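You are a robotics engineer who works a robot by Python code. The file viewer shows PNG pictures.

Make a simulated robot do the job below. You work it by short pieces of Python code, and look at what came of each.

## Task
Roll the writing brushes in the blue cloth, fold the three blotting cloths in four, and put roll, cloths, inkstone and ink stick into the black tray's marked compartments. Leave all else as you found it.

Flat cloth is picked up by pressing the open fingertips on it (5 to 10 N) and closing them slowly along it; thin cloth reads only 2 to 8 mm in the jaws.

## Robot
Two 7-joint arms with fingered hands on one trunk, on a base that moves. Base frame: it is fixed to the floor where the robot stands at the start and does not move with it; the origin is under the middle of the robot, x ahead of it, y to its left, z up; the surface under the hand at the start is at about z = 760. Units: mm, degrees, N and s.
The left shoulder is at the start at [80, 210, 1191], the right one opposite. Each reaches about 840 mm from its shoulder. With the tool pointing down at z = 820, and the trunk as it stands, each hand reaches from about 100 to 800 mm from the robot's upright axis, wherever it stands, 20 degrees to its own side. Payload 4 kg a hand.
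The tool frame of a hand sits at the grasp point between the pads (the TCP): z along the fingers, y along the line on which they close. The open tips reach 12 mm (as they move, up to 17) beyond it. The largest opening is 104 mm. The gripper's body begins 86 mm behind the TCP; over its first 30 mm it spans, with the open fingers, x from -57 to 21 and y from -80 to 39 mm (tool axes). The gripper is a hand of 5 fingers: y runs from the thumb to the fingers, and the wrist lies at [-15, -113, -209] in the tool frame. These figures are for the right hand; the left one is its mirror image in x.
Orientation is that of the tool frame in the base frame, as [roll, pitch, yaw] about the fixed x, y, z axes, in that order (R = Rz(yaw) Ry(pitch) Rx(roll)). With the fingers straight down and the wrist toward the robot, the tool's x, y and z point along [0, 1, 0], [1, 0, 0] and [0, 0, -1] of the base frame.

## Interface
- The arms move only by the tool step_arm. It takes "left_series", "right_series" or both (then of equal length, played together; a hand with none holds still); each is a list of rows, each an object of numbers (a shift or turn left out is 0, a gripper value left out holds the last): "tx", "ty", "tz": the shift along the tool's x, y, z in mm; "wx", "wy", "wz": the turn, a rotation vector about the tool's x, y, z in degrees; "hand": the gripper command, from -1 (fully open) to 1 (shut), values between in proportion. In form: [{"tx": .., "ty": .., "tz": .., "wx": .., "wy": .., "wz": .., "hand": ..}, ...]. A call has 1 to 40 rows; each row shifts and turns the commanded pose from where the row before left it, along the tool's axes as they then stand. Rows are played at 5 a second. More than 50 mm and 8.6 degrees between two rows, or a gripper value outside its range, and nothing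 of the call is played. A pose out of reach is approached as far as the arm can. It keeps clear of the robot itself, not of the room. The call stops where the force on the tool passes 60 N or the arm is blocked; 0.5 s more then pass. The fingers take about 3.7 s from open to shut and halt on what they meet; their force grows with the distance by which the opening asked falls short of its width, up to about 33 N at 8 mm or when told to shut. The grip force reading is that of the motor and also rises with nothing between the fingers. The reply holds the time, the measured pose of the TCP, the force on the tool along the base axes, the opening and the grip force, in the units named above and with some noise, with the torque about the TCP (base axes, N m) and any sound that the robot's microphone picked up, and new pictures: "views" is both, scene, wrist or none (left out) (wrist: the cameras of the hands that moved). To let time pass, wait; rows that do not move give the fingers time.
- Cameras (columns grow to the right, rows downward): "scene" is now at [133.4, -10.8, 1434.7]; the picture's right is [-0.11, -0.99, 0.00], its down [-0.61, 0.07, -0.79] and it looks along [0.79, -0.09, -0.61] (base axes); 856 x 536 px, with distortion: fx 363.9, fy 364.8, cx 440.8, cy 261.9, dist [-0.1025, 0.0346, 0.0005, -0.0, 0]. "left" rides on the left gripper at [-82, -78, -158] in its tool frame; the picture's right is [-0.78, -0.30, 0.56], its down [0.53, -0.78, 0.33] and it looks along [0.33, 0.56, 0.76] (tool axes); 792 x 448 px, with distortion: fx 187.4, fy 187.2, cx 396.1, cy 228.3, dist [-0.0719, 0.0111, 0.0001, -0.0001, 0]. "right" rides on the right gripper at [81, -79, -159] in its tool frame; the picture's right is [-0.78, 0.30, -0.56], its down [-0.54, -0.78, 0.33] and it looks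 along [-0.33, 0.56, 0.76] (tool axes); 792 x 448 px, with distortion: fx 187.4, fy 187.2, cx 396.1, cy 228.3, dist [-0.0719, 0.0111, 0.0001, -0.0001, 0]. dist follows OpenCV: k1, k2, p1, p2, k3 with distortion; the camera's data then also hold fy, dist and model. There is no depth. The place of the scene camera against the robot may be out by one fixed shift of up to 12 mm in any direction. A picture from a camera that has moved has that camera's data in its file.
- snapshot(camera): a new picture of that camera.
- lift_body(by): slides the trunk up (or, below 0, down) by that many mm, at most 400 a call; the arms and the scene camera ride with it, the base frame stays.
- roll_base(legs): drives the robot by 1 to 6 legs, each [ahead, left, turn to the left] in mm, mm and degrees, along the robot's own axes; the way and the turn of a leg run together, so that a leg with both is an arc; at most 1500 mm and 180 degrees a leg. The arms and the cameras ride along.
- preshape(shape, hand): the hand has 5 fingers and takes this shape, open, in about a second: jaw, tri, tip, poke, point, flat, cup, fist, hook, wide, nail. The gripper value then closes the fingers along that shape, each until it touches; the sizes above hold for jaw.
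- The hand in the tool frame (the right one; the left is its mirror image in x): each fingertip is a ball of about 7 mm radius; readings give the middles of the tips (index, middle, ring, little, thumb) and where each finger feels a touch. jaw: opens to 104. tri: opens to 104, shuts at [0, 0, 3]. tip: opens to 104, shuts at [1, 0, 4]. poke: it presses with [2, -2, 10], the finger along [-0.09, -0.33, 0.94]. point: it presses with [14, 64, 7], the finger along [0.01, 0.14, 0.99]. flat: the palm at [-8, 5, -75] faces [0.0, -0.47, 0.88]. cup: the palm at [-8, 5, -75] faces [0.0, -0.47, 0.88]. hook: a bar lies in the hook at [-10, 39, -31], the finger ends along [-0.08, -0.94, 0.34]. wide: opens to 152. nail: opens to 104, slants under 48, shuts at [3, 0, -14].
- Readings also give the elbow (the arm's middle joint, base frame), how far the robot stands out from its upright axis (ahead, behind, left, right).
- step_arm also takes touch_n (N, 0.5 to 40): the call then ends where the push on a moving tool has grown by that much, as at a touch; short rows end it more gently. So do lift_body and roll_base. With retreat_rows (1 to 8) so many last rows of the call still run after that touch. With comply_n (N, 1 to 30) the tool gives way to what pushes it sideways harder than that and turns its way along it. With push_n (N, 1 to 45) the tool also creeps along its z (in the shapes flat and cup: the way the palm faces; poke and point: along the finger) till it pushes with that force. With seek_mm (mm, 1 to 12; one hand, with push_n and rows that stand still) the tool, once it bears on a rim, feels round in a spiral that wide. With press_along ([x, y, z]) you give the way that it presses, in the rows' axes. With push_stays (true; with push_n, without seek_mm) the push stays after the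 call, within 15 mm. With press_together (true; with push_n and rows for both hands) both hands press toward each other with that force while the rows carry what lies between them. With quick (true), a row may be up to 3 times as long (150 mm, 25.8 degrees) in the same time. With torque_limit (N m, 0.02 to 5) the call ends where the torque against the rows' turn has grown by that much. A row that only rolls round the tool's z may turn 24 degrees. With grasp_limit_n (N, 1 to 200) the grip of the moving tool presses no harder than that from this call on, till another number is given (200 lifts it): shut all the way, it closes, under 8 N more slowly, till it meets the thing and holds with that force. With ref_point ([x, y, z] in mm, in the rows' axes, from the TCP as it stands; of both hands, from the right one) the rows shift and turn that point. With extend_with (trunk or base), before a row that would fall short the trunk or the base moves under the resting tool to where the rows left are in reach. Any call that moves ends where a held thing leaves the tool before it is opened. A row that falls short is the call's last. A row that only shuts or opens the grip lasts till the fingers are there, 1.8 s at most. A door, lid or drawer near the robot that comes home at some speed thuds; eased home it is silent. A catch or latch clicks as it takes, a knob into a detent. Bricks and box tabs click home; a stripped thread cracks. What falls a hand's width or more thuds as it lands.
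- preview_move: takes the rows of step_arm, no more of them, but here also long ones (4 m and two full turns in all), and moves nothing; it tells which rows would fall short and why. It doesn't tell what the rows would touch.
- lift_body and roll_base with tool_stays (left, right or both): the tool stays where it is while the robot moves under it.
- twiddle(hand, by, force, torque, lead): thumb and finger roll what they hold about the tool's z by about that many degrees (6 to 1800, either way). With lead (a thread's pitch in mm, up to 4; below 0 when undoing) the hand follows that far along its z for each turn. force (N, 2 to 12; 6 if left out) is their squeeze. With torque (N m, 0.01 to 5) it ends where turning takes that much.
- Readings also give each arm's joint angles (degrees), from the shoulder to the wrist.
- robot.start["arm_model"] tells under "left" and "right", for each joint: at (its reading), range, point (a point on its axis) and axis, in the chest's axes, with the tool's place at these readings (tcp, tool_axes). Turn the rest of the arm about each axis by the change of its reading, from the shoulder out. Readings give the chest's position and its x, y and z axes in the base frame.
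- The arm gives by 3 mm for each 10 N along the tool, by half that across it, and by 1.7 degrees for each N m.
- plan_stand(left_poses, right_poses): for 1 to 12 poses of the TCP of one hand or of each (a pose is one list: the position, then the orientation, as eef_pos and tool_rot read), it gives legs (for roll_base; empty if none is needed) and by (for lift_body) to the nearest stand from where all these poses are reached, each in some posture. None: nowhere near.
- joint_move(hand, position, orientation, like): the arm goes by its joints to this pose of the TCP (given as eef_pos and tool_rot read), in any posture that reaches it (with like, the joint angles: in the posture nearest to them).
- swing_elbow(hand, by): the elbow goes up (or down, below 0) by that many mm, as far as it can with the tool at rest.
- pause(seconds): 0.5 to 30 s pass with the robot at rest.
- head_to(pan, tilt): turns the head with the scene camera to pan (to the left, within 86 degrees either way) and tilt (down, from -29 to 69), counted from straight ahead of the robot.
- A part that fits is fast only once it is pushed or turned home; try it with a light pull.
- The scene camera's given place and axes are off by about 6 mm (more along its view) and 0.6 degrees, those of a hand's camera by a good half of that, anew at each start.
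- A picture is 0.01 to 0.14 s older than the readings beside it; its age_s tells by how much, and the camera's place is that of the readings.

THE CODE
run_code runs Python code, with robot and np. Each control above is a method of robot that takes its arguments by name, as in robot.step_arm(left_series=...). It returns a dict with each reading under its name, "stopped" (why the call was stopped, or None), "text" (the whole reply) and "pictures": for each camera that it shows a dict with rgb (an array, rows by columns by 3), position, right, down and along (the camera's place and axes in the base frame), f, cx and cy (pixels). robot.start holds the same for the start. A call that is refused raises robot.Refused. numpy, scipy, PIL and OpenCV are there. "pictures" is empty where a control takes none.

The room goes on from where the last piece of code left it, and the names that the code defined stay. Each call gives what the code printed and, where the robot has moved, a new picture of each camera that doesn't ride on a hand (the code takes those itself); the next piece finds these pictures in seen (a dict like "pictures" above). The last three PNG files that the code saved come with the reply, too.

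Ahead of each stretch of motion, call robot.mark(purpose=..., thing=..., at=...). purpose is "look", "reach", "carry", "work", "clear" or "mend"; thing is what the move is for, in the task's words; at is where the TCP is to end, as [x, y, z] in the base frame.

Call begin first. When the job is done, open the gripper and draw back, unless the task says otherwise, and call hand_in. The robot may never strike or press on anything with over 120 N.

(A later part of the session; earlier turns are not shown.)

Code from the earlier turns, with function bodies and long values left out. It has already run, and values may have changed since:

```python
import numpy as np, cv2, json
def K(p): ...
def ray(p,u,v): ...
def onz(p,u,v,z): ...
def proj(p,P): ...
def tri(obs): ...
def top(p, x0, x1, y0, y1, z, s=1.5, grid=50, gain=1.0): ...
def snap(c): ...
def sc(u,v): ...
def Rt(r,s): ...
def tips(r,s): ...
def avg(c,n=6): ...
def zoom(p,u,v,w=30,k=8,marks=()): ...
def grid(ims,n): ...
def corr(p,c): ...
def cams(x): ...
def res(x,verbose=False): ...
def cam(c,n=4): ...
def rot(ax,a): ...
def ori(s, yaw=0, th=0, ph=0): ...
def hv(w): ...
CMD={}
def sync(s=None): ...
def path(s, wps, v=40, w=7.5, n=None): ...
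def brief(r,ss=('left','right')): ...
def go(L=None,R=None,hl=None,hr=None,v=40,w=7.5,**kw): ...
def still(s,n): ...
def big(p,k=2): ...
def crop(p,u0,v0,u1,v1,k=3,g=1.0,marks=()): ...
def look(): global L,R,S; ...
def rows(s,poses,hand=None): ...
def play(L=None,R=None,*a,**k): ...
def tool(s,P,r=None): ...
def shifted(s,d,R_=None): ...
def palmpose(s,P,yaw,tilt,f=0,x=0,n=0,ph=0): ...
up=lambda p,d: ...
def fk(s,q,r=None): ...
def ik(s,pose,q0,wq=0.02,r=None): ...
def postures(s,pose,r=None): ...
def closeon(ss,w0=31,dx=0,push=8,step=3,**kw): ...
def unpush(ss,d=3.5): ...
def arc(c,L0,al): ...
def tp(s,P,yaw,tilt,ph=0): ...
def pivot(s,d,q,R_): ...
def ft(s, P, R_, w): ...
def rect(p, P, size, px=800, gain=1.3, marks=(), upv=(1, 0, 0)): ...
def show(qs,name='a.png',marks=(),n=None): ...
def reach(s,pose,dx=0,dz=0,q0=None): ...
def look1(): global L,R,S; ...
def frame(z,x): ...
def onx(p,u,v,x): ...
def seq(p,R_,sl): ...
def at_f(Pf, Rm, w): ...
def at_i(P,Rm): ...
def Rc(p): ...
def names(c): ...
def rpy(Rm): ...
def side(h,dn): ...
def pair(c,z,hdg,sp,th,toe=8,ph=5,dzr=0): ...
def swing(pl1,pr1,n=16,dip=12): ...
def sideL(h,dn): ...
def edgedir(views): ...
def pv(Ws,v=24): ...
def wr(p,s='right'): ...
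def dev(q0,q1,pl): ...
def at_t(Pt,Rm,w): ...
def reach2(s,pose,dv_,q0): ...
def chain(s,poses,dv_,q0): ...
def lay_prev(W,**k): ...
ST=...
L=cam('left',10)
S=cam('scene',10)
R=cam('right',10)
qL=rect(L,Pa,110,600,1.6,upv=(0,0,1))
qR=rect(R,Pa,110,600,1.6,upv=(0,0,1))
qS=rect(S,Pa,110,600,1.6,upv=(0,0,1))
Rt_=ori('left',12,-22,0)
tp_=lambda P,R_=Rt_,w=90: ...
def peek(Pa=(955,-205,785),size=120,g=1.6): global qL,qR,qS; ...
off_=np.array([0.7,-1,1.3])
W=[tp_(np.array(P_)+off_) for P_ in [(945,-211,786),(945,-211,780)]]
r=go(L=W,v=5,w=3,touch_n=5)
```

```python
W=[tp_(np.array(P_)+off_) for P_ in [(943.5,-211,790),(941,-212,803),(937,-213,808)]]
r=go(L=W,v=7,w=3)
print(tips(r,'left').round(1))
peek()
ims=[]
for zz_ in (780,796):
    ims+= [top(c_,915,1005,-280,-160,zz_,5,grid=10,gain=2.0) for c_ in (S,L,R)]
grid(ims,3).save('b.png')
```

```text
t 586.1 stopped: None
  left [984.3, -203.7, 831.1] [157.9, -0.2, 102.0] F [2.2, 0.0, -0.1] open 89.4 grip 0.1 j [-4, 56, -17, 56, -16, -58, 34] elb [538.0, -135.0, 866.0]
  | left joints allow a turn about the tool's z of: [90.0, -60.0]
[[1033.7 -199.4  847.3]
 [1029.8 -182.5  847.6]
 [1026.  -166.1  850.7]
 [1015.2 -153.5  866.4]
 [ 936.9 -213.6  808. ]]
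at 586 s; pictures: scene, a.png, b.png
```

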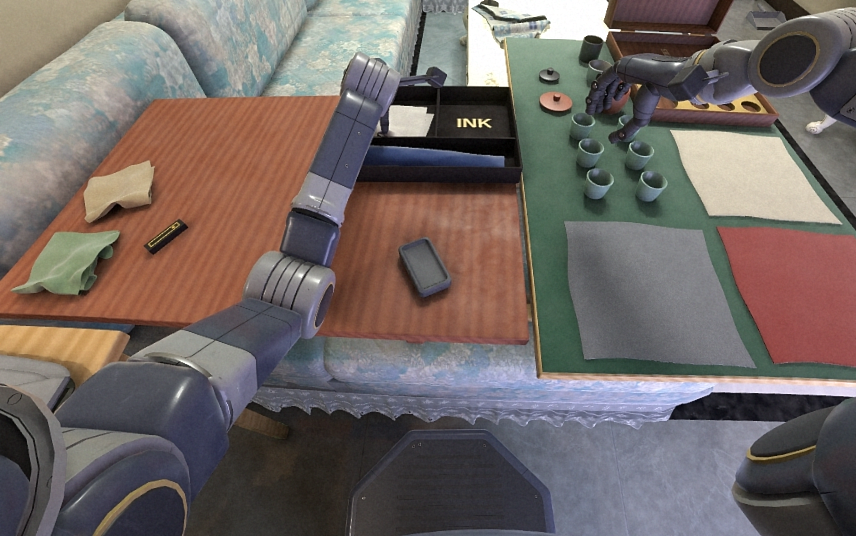

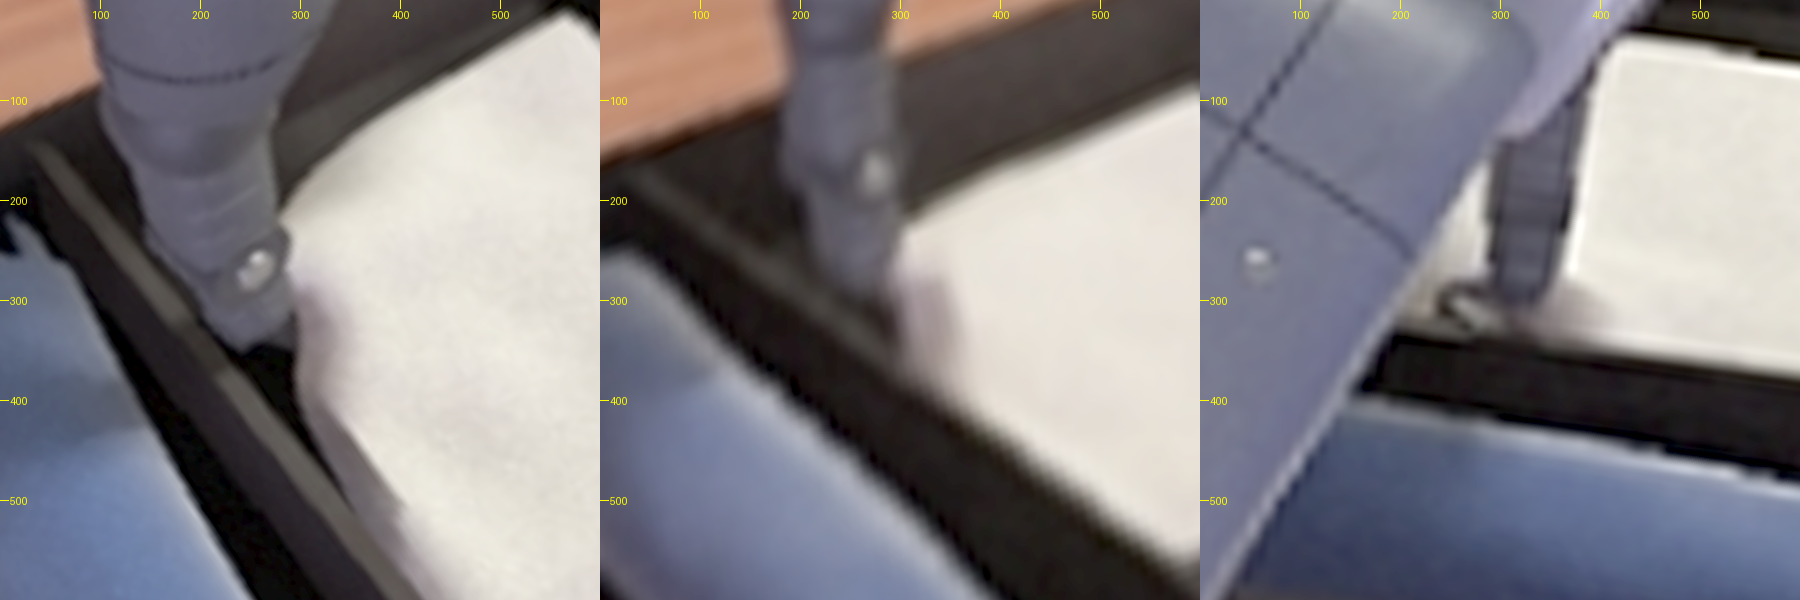

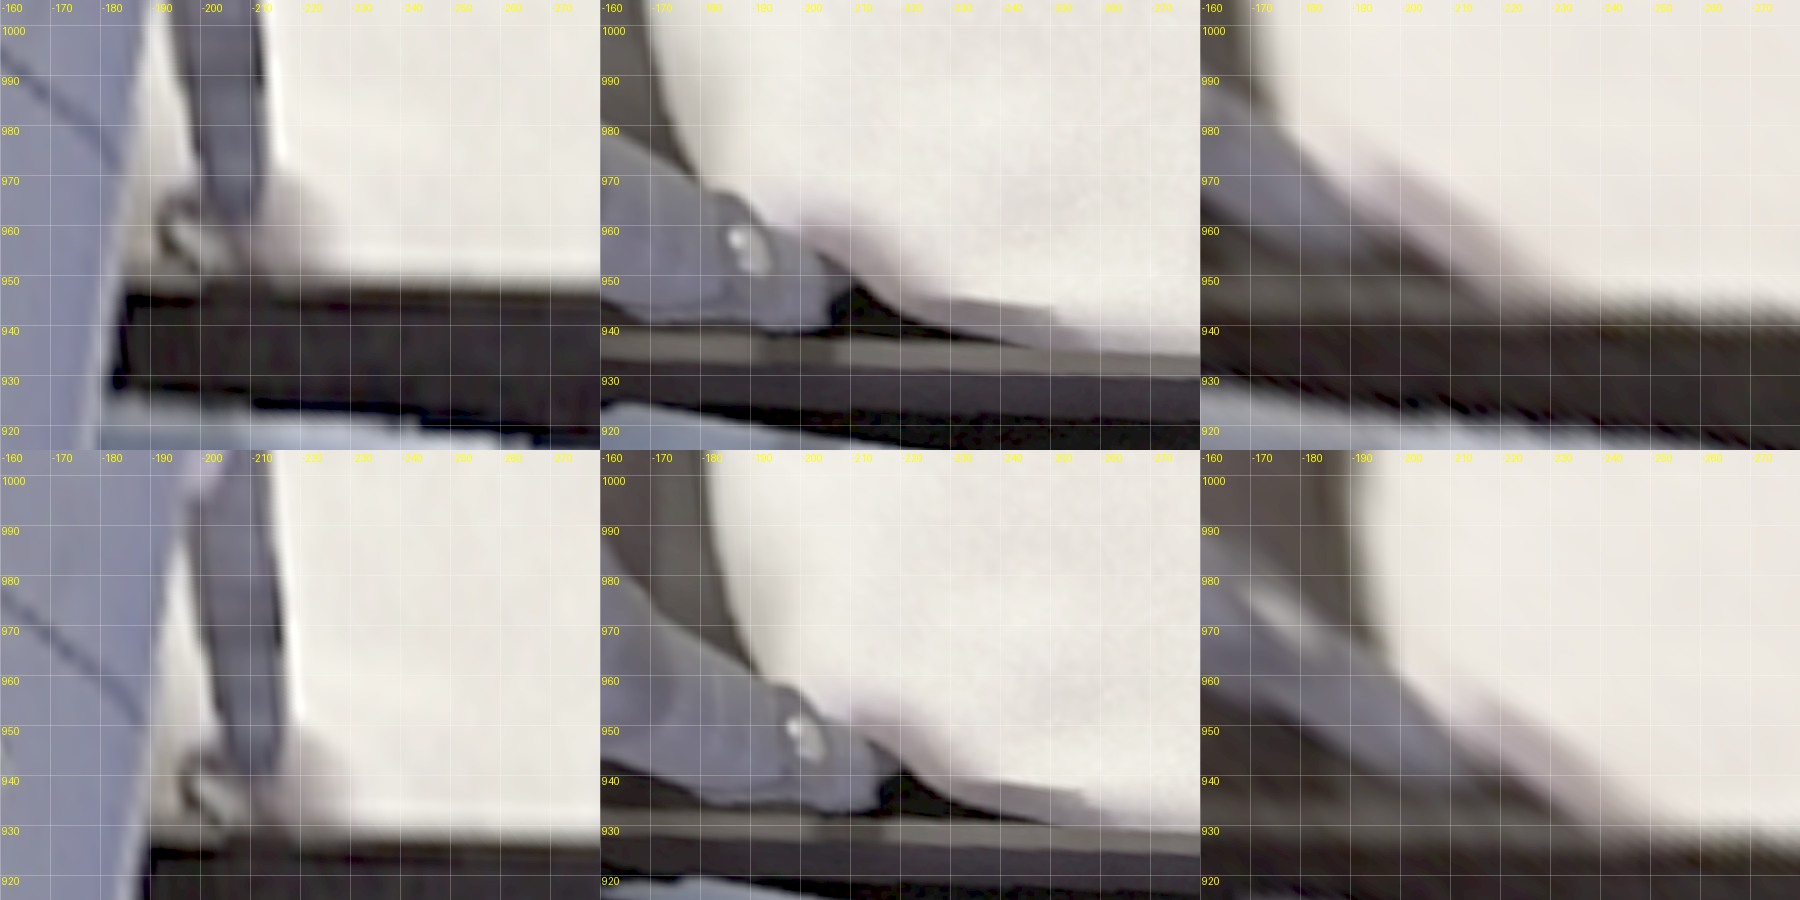

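```python
robot.mark(purpose='reach',thing='beige blotting cloth, folded in four',at=[800,311,780])
W=[((960,-180,875),ori('left',12,-22,0)),((850,60,900),ori('left',17,-22,1)),((762,295,840),ori('left',22,-24,2))]
q=chain('left',W+[((800,311,779),ori('left',22,-24,2))],[0,0,0],ST['left_joint angles'])
rp_=go(L=W,prev=True,v=32)
top(S,680,960,200,440,770,3,grid=20,gain=1.2).save('b.png')
```

```text
[960, -180, 875] ([-1, 55, -16, 66, -12, -66, 28], 0.0, [537, -124, 864])
[850, 60, 900] ([26, 45, -5, 90, 8, -76, -1], 0.0, [479, -37, 826])
[762, 295, 840] ([49, 47, 7, 70, 29, -66, -33], 0.0, [437, 28, 832])
[800, 311, 779] ([47, 49, 7, 54, 32, -53, -40], 0.0, [447, 28, 838])
every row is in reach
left fingertips at the last pose, as now bent (base frame): [[809.0, 308.0, 857.0], [803.0, 324.0, 857.0], [795.0, 339.0, 860.0], [783.0, 351.0, 875.0], [718.0, 277.0, 815.0]]
at 586 s; pictures: scene, b.png
```

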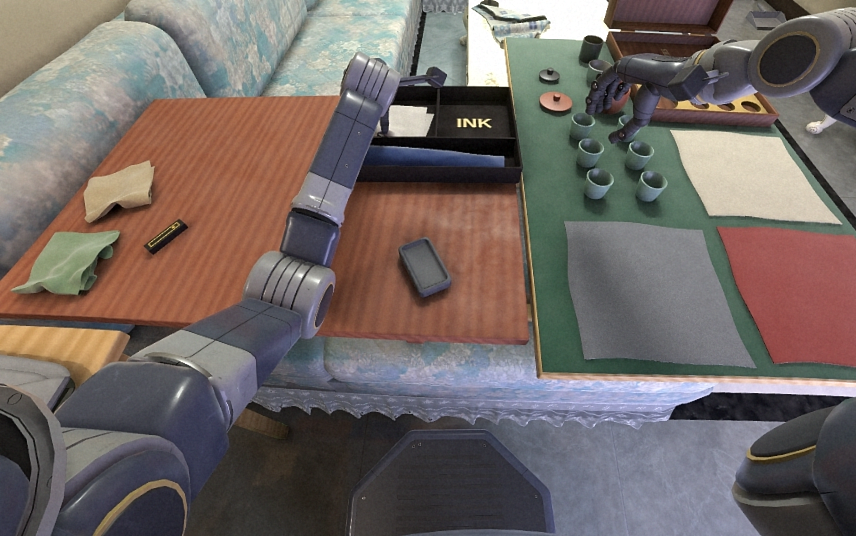

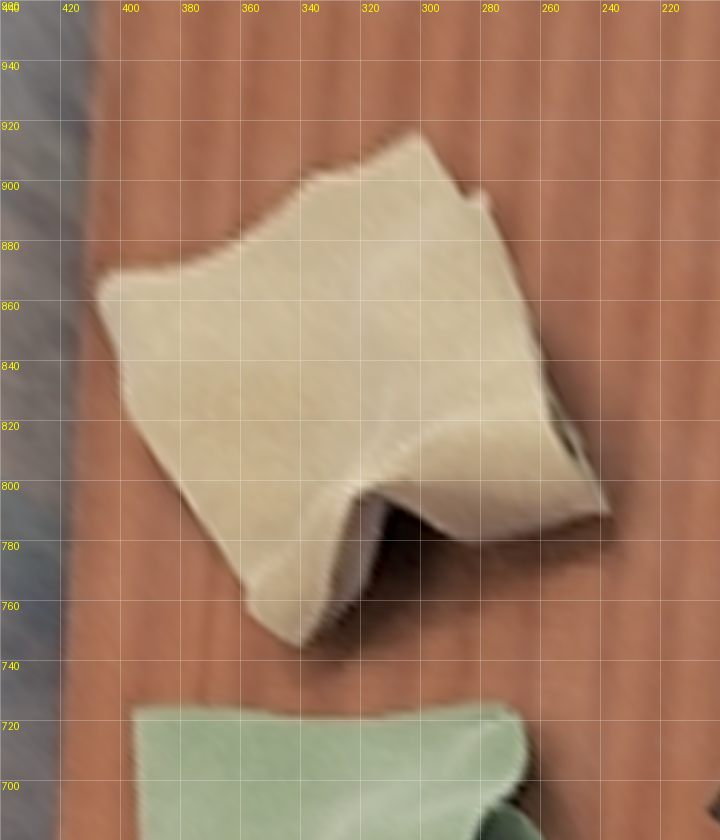

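```python
Sprev=S
W=[((965,-190,872),ori('left',12,-22,0)),((860,50,900),ori('left',17,-22,1)),((752,283,835),ori('left',22,-24,2))]
n_=len(path('left',W,30,5))
r=go(L=W,hl=[hv(w) for w in np.linspace(88,42,n_)],v=30,w=5)
look()
Pa=(785,298,778)
qL=rect(L,Pa,170,700,1.3,upv=(0,0,1));qS0=rect(Sprev,Pa,170,700,1.3,upv=(0,0,1))
show([qL,qS0],'a.png')
top(L,700,960,200,440,770,3,grid=20,gain=1.2).save('b.png')
```

```text
t 592.1 stopped: None
  left [751.3, 282.7, 834.2] [156.3, 1.8, 111.1] F [1.9, 0.2, -0.6] open 41.4 grip 0.1 j [49, 44, 7, 75, 29, -67, -32] elb [428.0, 20.0, 820.0]
  | left joints allow a turn about the tool's z of: [90.0, -160.0]
at 592 s; pictures: scene, a.png, b.png
```

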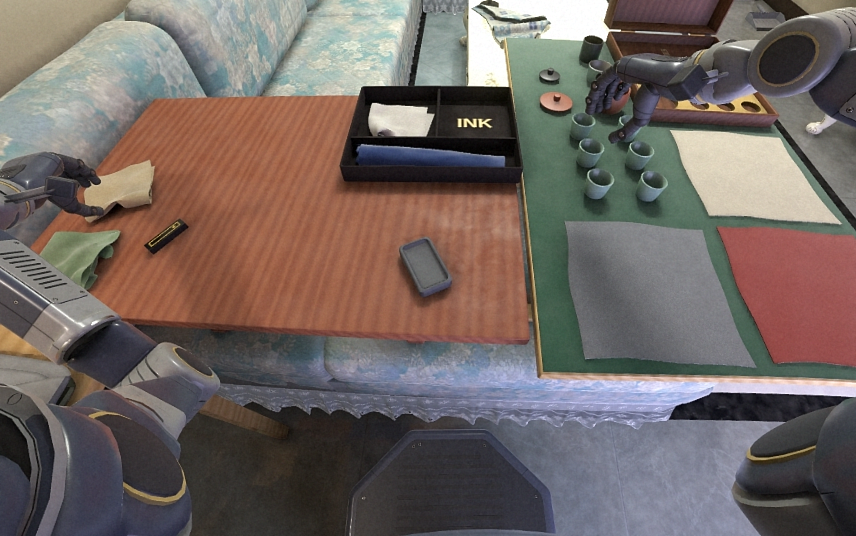

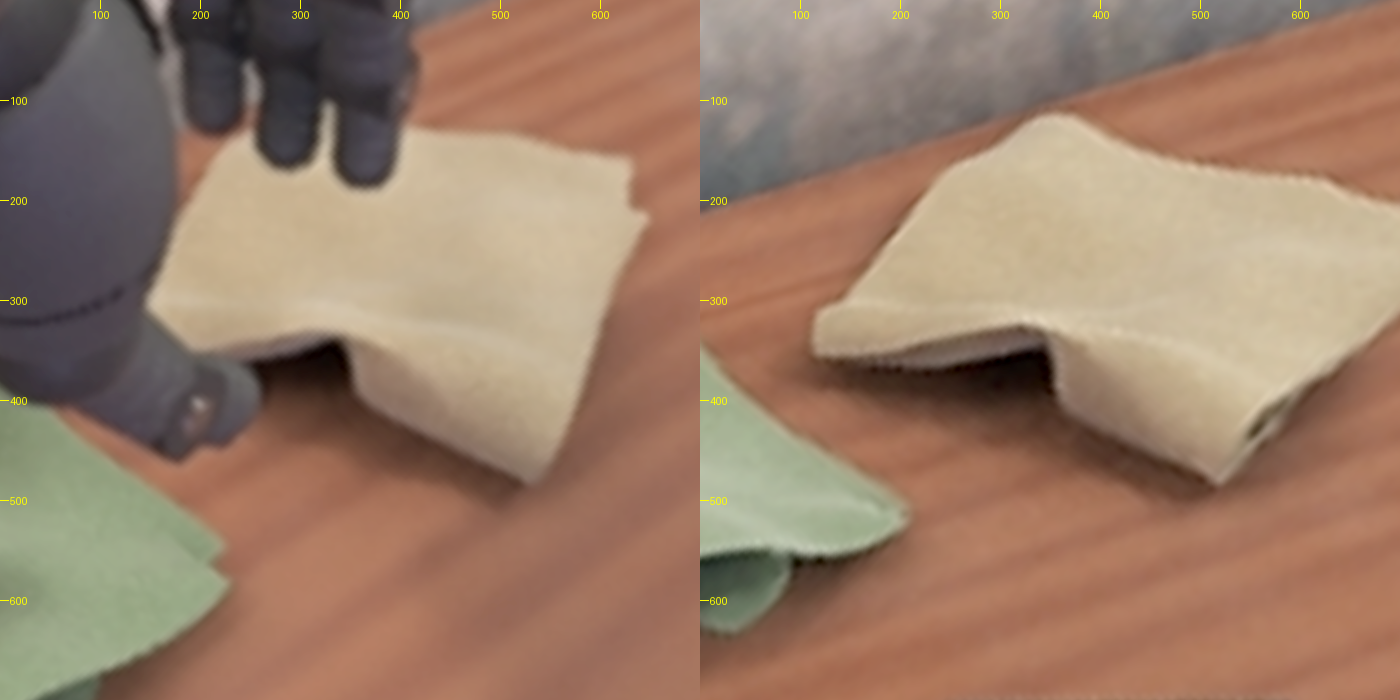

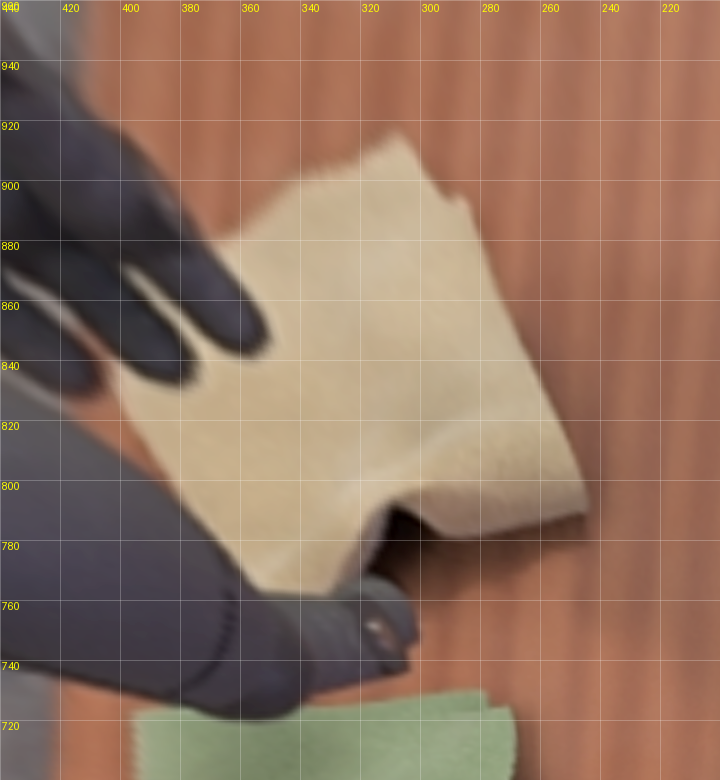

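```python
print('apex',tri([(qL,338,340),(qS0,343,336)]))
print('near right',tri([(qL,535,485),(qS0,518,484)]))
print('kink',tri([(qL,358,398),(qS0,360,405)]))
print('far right',tri([(qL,648,213),(qS0,745,235)]))
for zz_ in (772,778,784,790): print(zz_,onz(qL,338,340,zz_).round(),onz(qS0,343,336,zz_).round(),onz(qL,535,485,zz_).round(),onz(qS0,115,350,zz_).round())
print(tips(r,'left').round(1))
```

```text
apex (array([783.79146263, 299.97215028, 781.0037627 ]), [0.6, 0.6])
near right (array([797.33446493, 247.50762384, 760.94339139]), [0.4, 0.4])
kink (array([785.70714974, 295.18230909, 762.99929157]), [0.4, 0.4])
far right (array([903.21252708, 289.4948948 , 769.0790798 ]), [4.3, 4.3])
772 [790. 307. 772.] [793. 312. 772.] [789. 243. 772.] [744. 340. 772.]
778 [785. 302. 778.] [787. 304. 778.] [784. 240. 778.] [739. 331. 778.]
784 [781. 298. 784.] [782. 296. 784.] [780. 237. 784.] [734. 323. 784.]
790 [776. 293. 790.] [776. 288. 790.] [775. 235. 790.] [729. 315. 790.]
[[779.  286.6 842.3]
 [772.5 303.  841.4]
 [767.  317.5 845.3]
 [758.4 331.  856.4]
 [728.  272.7 819.9]]
at 592 s; pictures: none, as the robot has not moved
```

```python
Rb_=ori('left',22,-24,2)
W=[(at_t(P_,Rb_,42),Rb_) for P_ in [(758,294,790),(769,300,772),(783,306,769)]]
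r=go(L=W,v=10,w=3)
print(tips(r,'left').round(1))
look()
qL=rect(L,(795,305,775),150,700,1.3,upv=(0,0,1));qS=rect(S,(795,305,775),150,700,1.3,upv=(0,0,1))
show([qL,qS],'a.png')
```

```text
t 594.5 stopped: None
  left [805.0, 315.3, 784.1] [156.3, 1.8, 111.1] F [0.1, -0.9, 4.0] open 41.6 grip 0.1 j [48, 50, 7, 53, 32, -53, -40] elb [449.0, 34.0, 843.0]
  | left_touch: [-, -, -, -, [-3.3, -31.8, 12.2]]
  | left joints allow a turn about the tool's z of: [50.0, -120.0]
[[832.7 319.2 792.2]
 [826.2 335.6 791.3]
 [820.7 350.1 795.2]
 [812.1 363.6 806.3]
 [781.7 305.3 769.8]]
at 595 s; pictures: scene, a.png
```

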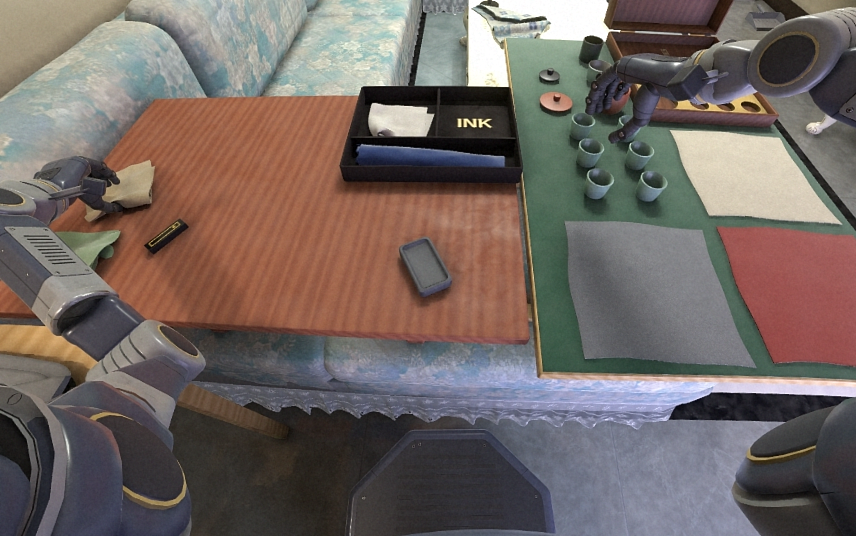

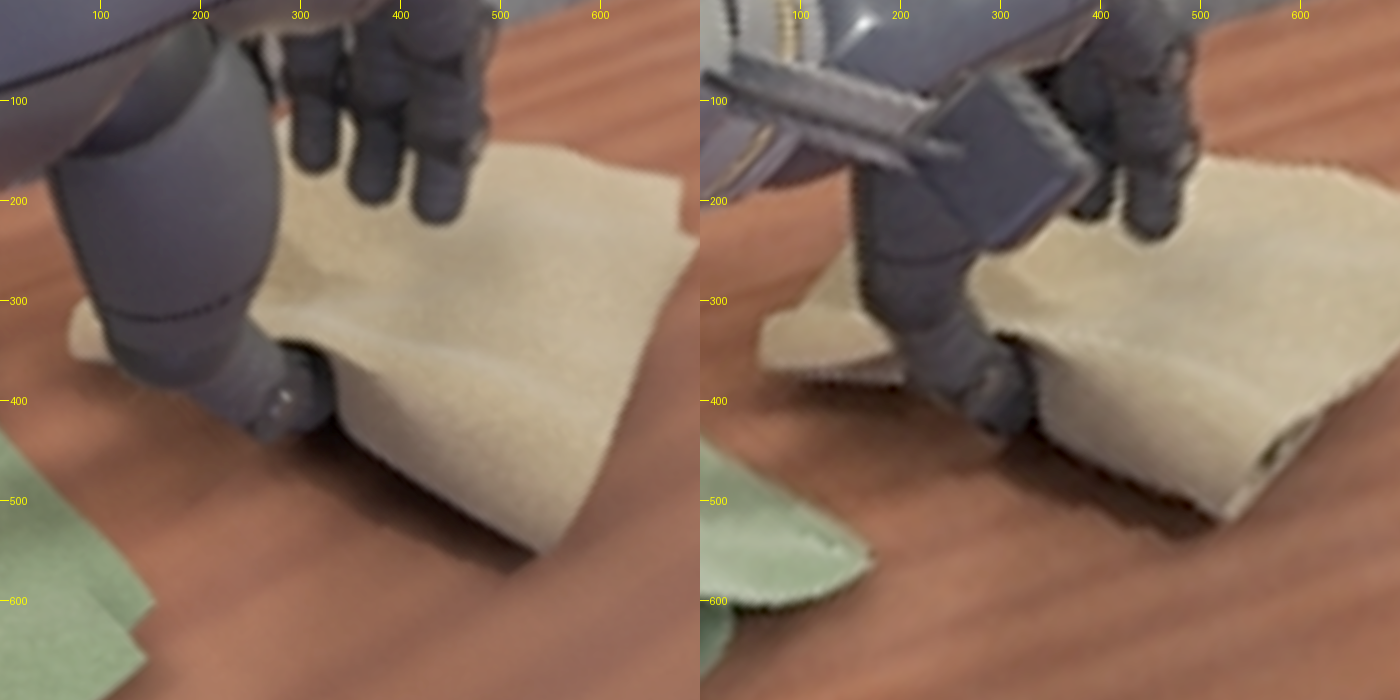

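```python
p0=CMD['left'][0].copy()
wd=np.linspace(38,0,11)
P_=[(p0+np.array([0.93,0.37,0])*min(i,4)*0.5+[0,0,dz_],Rb_) for i,dz_ in enumerate([1.2,1.2,0.8,0.2,-0.5,-1.2,-2,-2.6,-3.2,-3.5,-3.5,-3.5,-3.5])]
r=play(P_,None,[hv(w) for w in wd]+[1,1])
print(tips(r,'left').round(1))
look()
qL=rect(L,(805,310,775),170,700,1.3,upv=(0,0,1));qS=rect(S,(805,310,775),170,700,1.3,upv=(0,0,1))
show([qL,qS],'a.png')
```

```text
t 598.9 stopped: None
  left [807.4, 316.3, 778.6] [156.2, 1.8, 111.1] F [1.9, 0.5, 1.5] open 6.6 grip 12.3 j [48, 50, 7, 52, 32, -52, -40] elb [450.0, 34.0, 843.0]
  | left_mean force: [1.81, 0.52, 1.46]
  | right_mean force: [1.99, -0.72, 1.51]
  | left joints allow a turn about the tool's z of: [50.0, -110.0]
[[818.7 314.2 779.6]
 [811.4 329.4 778.6]
 [801.5 343.5 779.3]
 [793.7 357.1 790.8]
 [803.3 314.  776.3]]
at 599 s; pictures: scene, a.png
```

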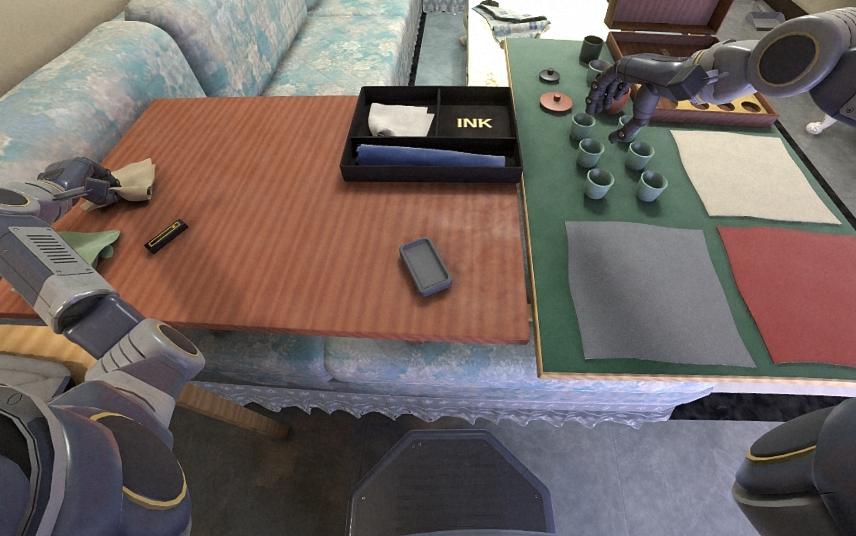

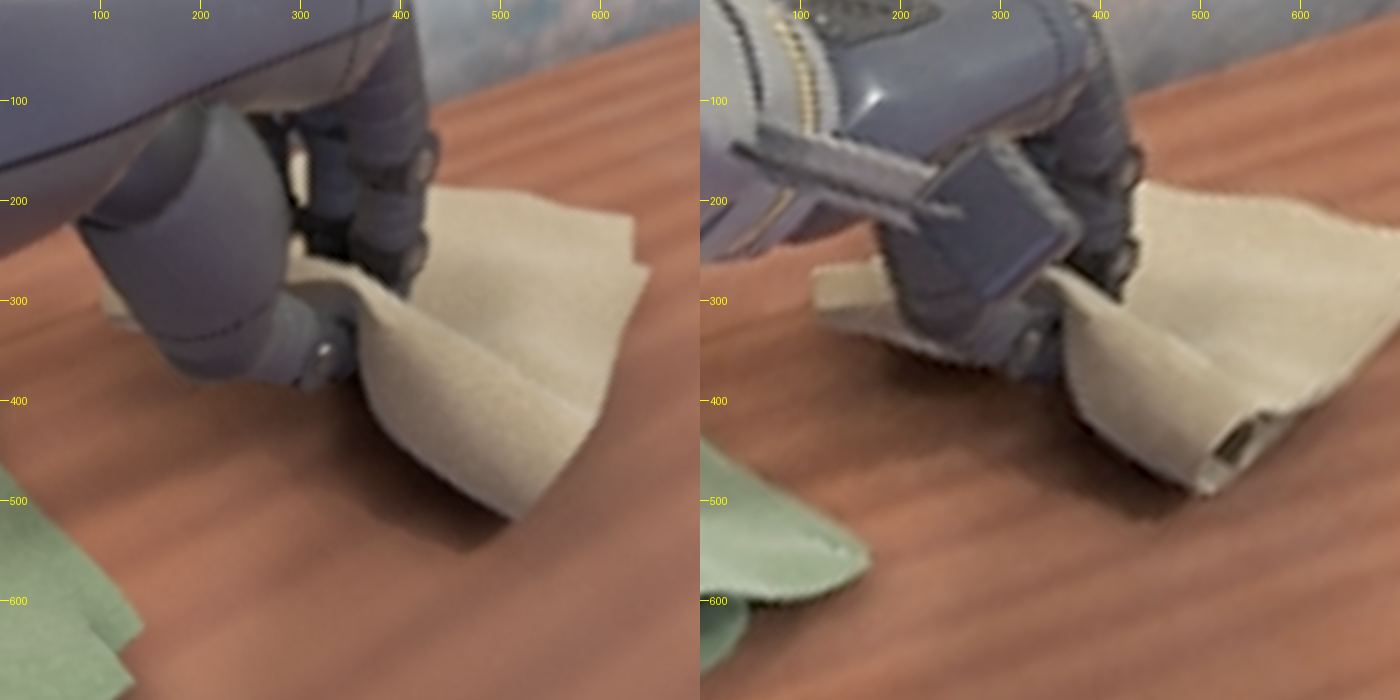

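```python
robot.mark(purpose='carry',thing='beige blotting cloth, folded in four',at=[980,-236,812])
W=[((815,317,820),ori('left',22,-32,2)),((845,305,885),ori('left',20,-42,2)),((885,215,930),ori('left',14,-46,2)),((930,60,940),ori('left',7,-48,2))]
q=chain('left',W+[((1000,-160,940),ori('left',0,-52,2)),((1100,-238,930),ori('left',-2,-58,2))],[0,0,0],ST['left_joint angles'])
rp_=go(L=W,prev=True,v=20)
if 'every row' in rp_['text']: r=go(L=W,v=20,w=3.5)
look()
pc=CMD['left'][0]
qL=rect(L,pc+[10,0,-50],260,800,1.3,upv=(0,0,1));qS=rect(S,pc+[10,0,-50],260,800,1.3,upv=(0,0,1));qR=rect(R,pc+[10,0,-50],260,800,1.3,upv=(0,0,1))
show([qL,qS],'a.png');show([qR],'b.png')
```

```text
[815, 317, 820] ([47, 49, 8, 57, 37, -49, -43], 0.0, [449, 29, 839])
[845, 305, 885] ([45, 51, 9, 59, 44, -45, -47], 0.0, [461, 28, 847])
[885, 215, 930] ([37, 49, 7, 69, 41, -46, -39], 0.0, [473, 1, 839])
[930, 60, 940] ([21, 43, 4, 79, 29, -42, -26], 0.0, [480, -56, 819])
[1000, -160, 940] ([-7, 47, 10, 69, 2, -27, -8], 0.0, [504, -155, 831])
[1100, -238, 930] ([-12, 68, 18, 24, 0, 4, -15], 0.0, [565, -188, 921])
every row is in reach
left fingertips at the last pose, as now bent (base frame): [[938.0, 55.0, 945.0], [936.0, 72.0, 944.0], [930.0, 88.0, 943.0], [921.0, 102.0, 952.0], [927.0, 59.0, 935.0]]
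t 604.9 stopped: None
  left [929.8, 59.8, 940.2] [132.3, 1.2, 95.8] F [2.5, 0.5, 0.0] open 6.0 grip 12.1 j [22, 43, 4, 80, 28, -43, -25] elb [480.0, -56.0, 819.0]
  | left joints allow a turn about the tool's z of: [150.0, -190.0]
at 605 s; pictures: scene, a.png, b.png
```

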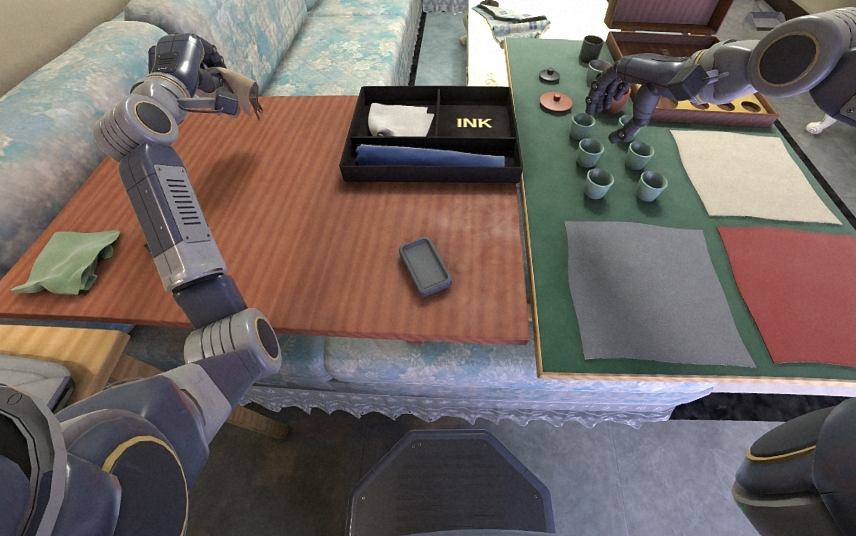

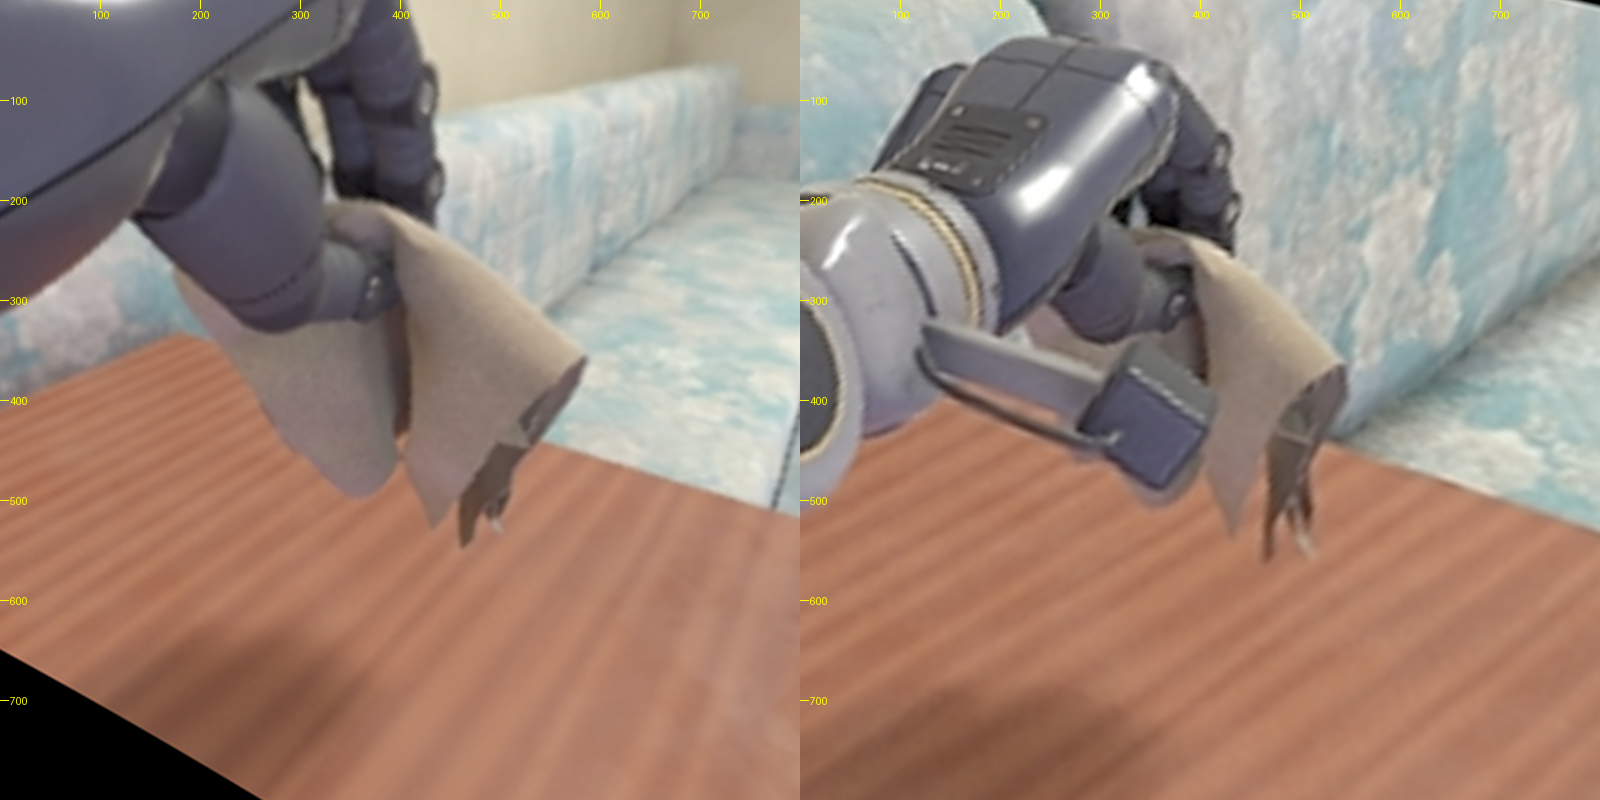

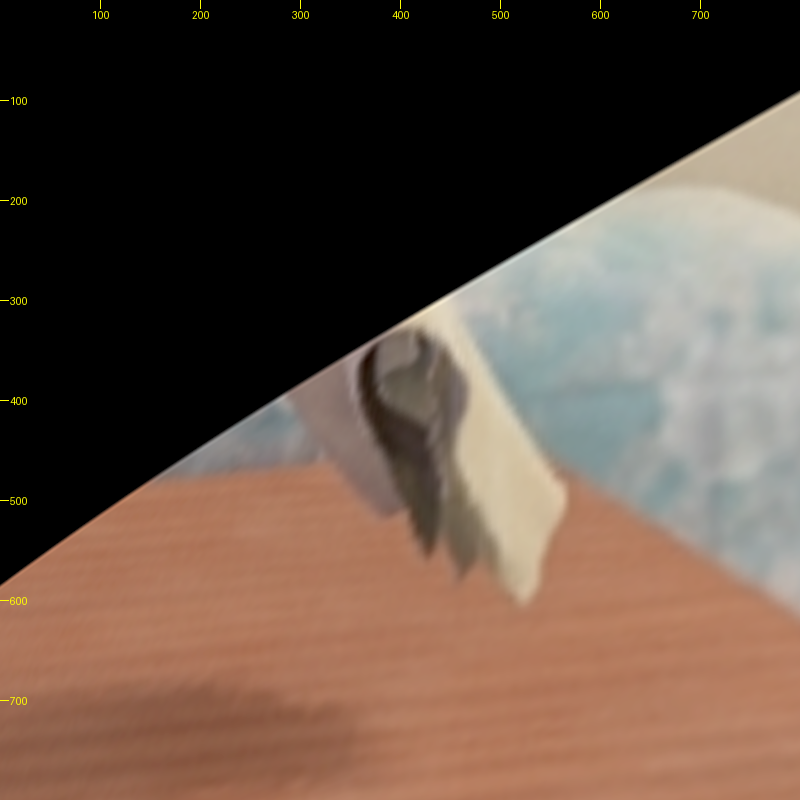

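```python
Rz_=rot('z',-7)
for nm_,a_,b_,c_ in [('in',(432,528),(428,560),(433,537)),('2nd',(463,547),(460,583),(467,562)),('out',(498,532),(525,605),(513,555)),('tr',(585,358),(410,330),(543,365)),('wave',(360,497),(390,518),(358,507))]:
    X_,er_=tri([(qL,*a_),(qR,*b_),(qS,*c_)]);print(nm_,X_.round(),(Rz_@(X_-pc)).round(),er_)
top(S,900,1130,-350,-120,772,3.5,grid=20,gain=1.3).save('b.png')
for xx_,zz_,th_ in [(1105,925,-58),(1110,925,-60),(1115,925,-62),(1110,890,-58),(1115,900,-60)]:
    print(xx_,zz_,th_,reach2('left',((xx_,-238,zz_),ori('left',-2,th_,2)),[0,0,0],[-12,68,18,24,0,4,-15]))
```

```text
in [946.  50. 838.] [  15.  -12. -102.] [0.4, 0.4, 0.7]
2nd [951.  40. 830.] [  19.  -23. -110.] [1.0, 1.9, 1.0]
out [974.  35. 822.] [  40.  -30. -118.] [0.3, 0.3, 0.3]
tr [916.  -4. 929.] [-22. -62. -11.] [0.9, 0.9, 1.5]
wave [944.  79. 843.] [ 16.  17. -97.] [0.8, 1.2, 0.5]
1105 925 -58 ([-11, 69, 17, 20, 0, 7, -15], 0.0, [569, -185, 928])
1110 925 -60 ([-10, 71, 15, 15, -1, 12, -12], 0.0, [574, -179, 936])
1115 925 -62 ([-9, 74, 14, 7, -3, 19, -10], 0.0, [581, -174, 951])
1110 890 -58 ([-9, 72, 15, 7, -2, 16, -12], 0.0, [577, -175, 942])
1115 900 -60 ([-9, 74, 15, 4, -3, 19, -11], 2.2, [581, -173, 951])
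at 605 s; pictures: b.png
```

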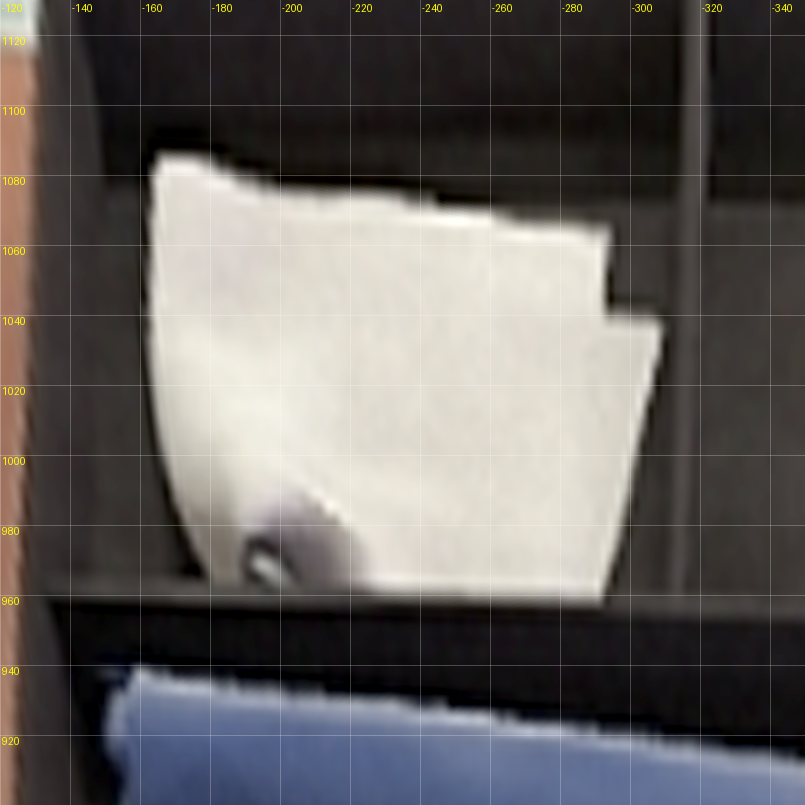

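```python
W=[((1010,-130,942),ori('left',1,-52,2)),((1095,-226,935),ori('left',-2,-55,2)),((1104,-231,912),ori('left',-2,-56,2)),((1101,-231,884),ori('left',-2,-55,2))]
rp_=go(L=W,prev=True,v=18)
if 'every row' in rp_['text']: r=go(L=W,v=18,w=3)
look()
pc=CMD['left'][0]
qL=rect(L,pc+[5,0,-50],260,800,1.3,upv=(0,0,1));qR=rect(R,pc+[5,0,-50],260,800,1.3,upv=(0,0,1))
show([qL,qR],'a.png')
```

```text
every row is in reach
left fingertips at the last pose, as now bent (base frame): [[1108.0, -237.0, 890.0], [1109.0, -220.0, 890.0], [1105.0, -204.0, 887.0], [1097.0, -187.0, 895.0], [1099.0, -231.0, 879.0]]
t 611.6 stopped: None
  left [1100.9, -230.2, 884.7] [125.0, 1.1, 86.5] F [3.5, 0.0, 1.3] open 6.0 grip 11.8 j [-12, 67, 22, 21, -16, 6, -3] elb [562.0, -185.0, 915.0]
  | left joints allow a turn about the tool's z of: [0.0, 0.0]
at 612 s; pictures: scene, a.png
```

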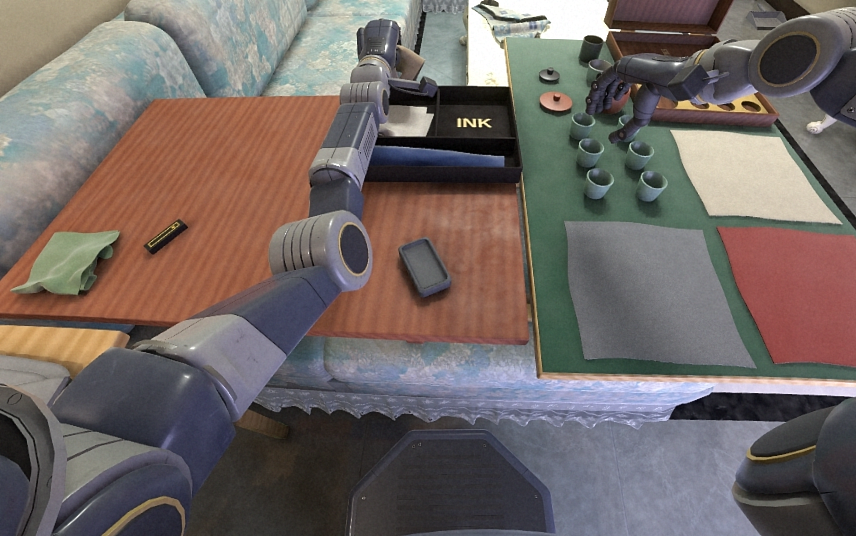

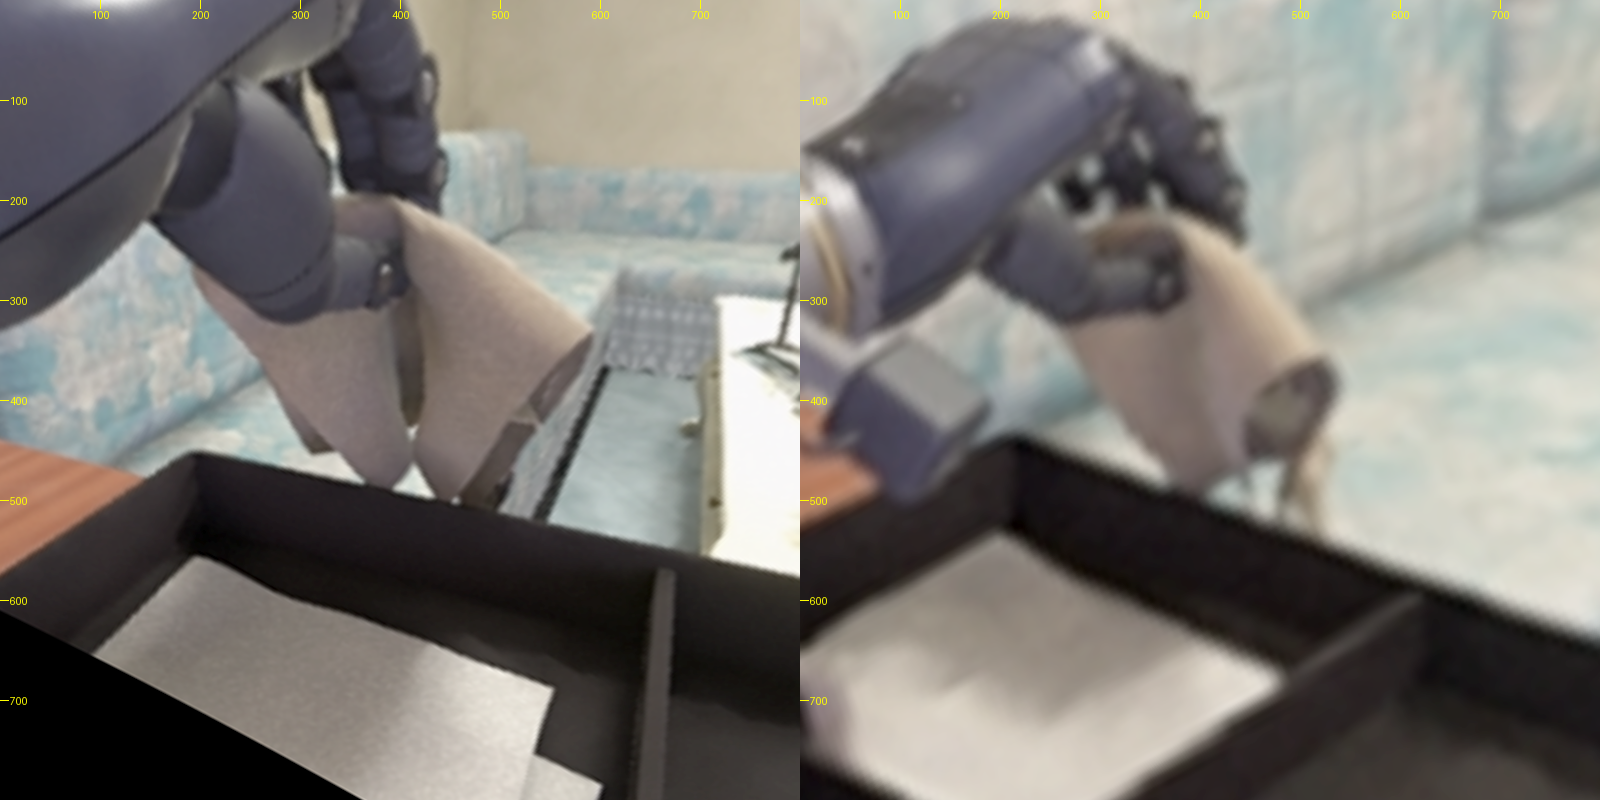

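```python
W=[((1094,-231,864),ori('left',-2,-53,2)),((1068,-230,846),ori('left',-2,-49,2)),((1030,-228,832),ori('left',-2,-43,2))]
rp_=go(L=W,prev=True,v=9)
if 'every row' in rp_['text']: r=go(L=W,v=8,w=2,touch_n=8)
look()
pc=CMD['left'][0]
qL=rect(L,pc+[35,0,-25],240,800,1.3,upv=(0,0,1));qR=rect(R,pc+[35,0,-25],240,800,1.3,upv=(0,0,1))
show([qL,qR],'a.png')
```

```text
every row is in reach
left fingertips at the last pose, as now bent (base frame): [[1038.0, -234.0, 836.0], [1039.0, -217.0, 836.0], [1034.0, -201.0, 834.0], [1029.0, -184.0, 844.0], [1027.0, -229.0, 828.0]]
t 616.7 stopped: None
  left [1030.0, -227.5, 833.0] [136.9, 1.4, 86.7] F [2.7, 0.9, -0.1] open 6.0 grip 12.3 j [-15, 50, 16, 50, -10, -19, 0] elb [510.0, -186.0, 843.0]
  | left joints allow a turn about the tool's z of: [80.0, -10.0]
at 617 s; pictures: scene, a.png
```

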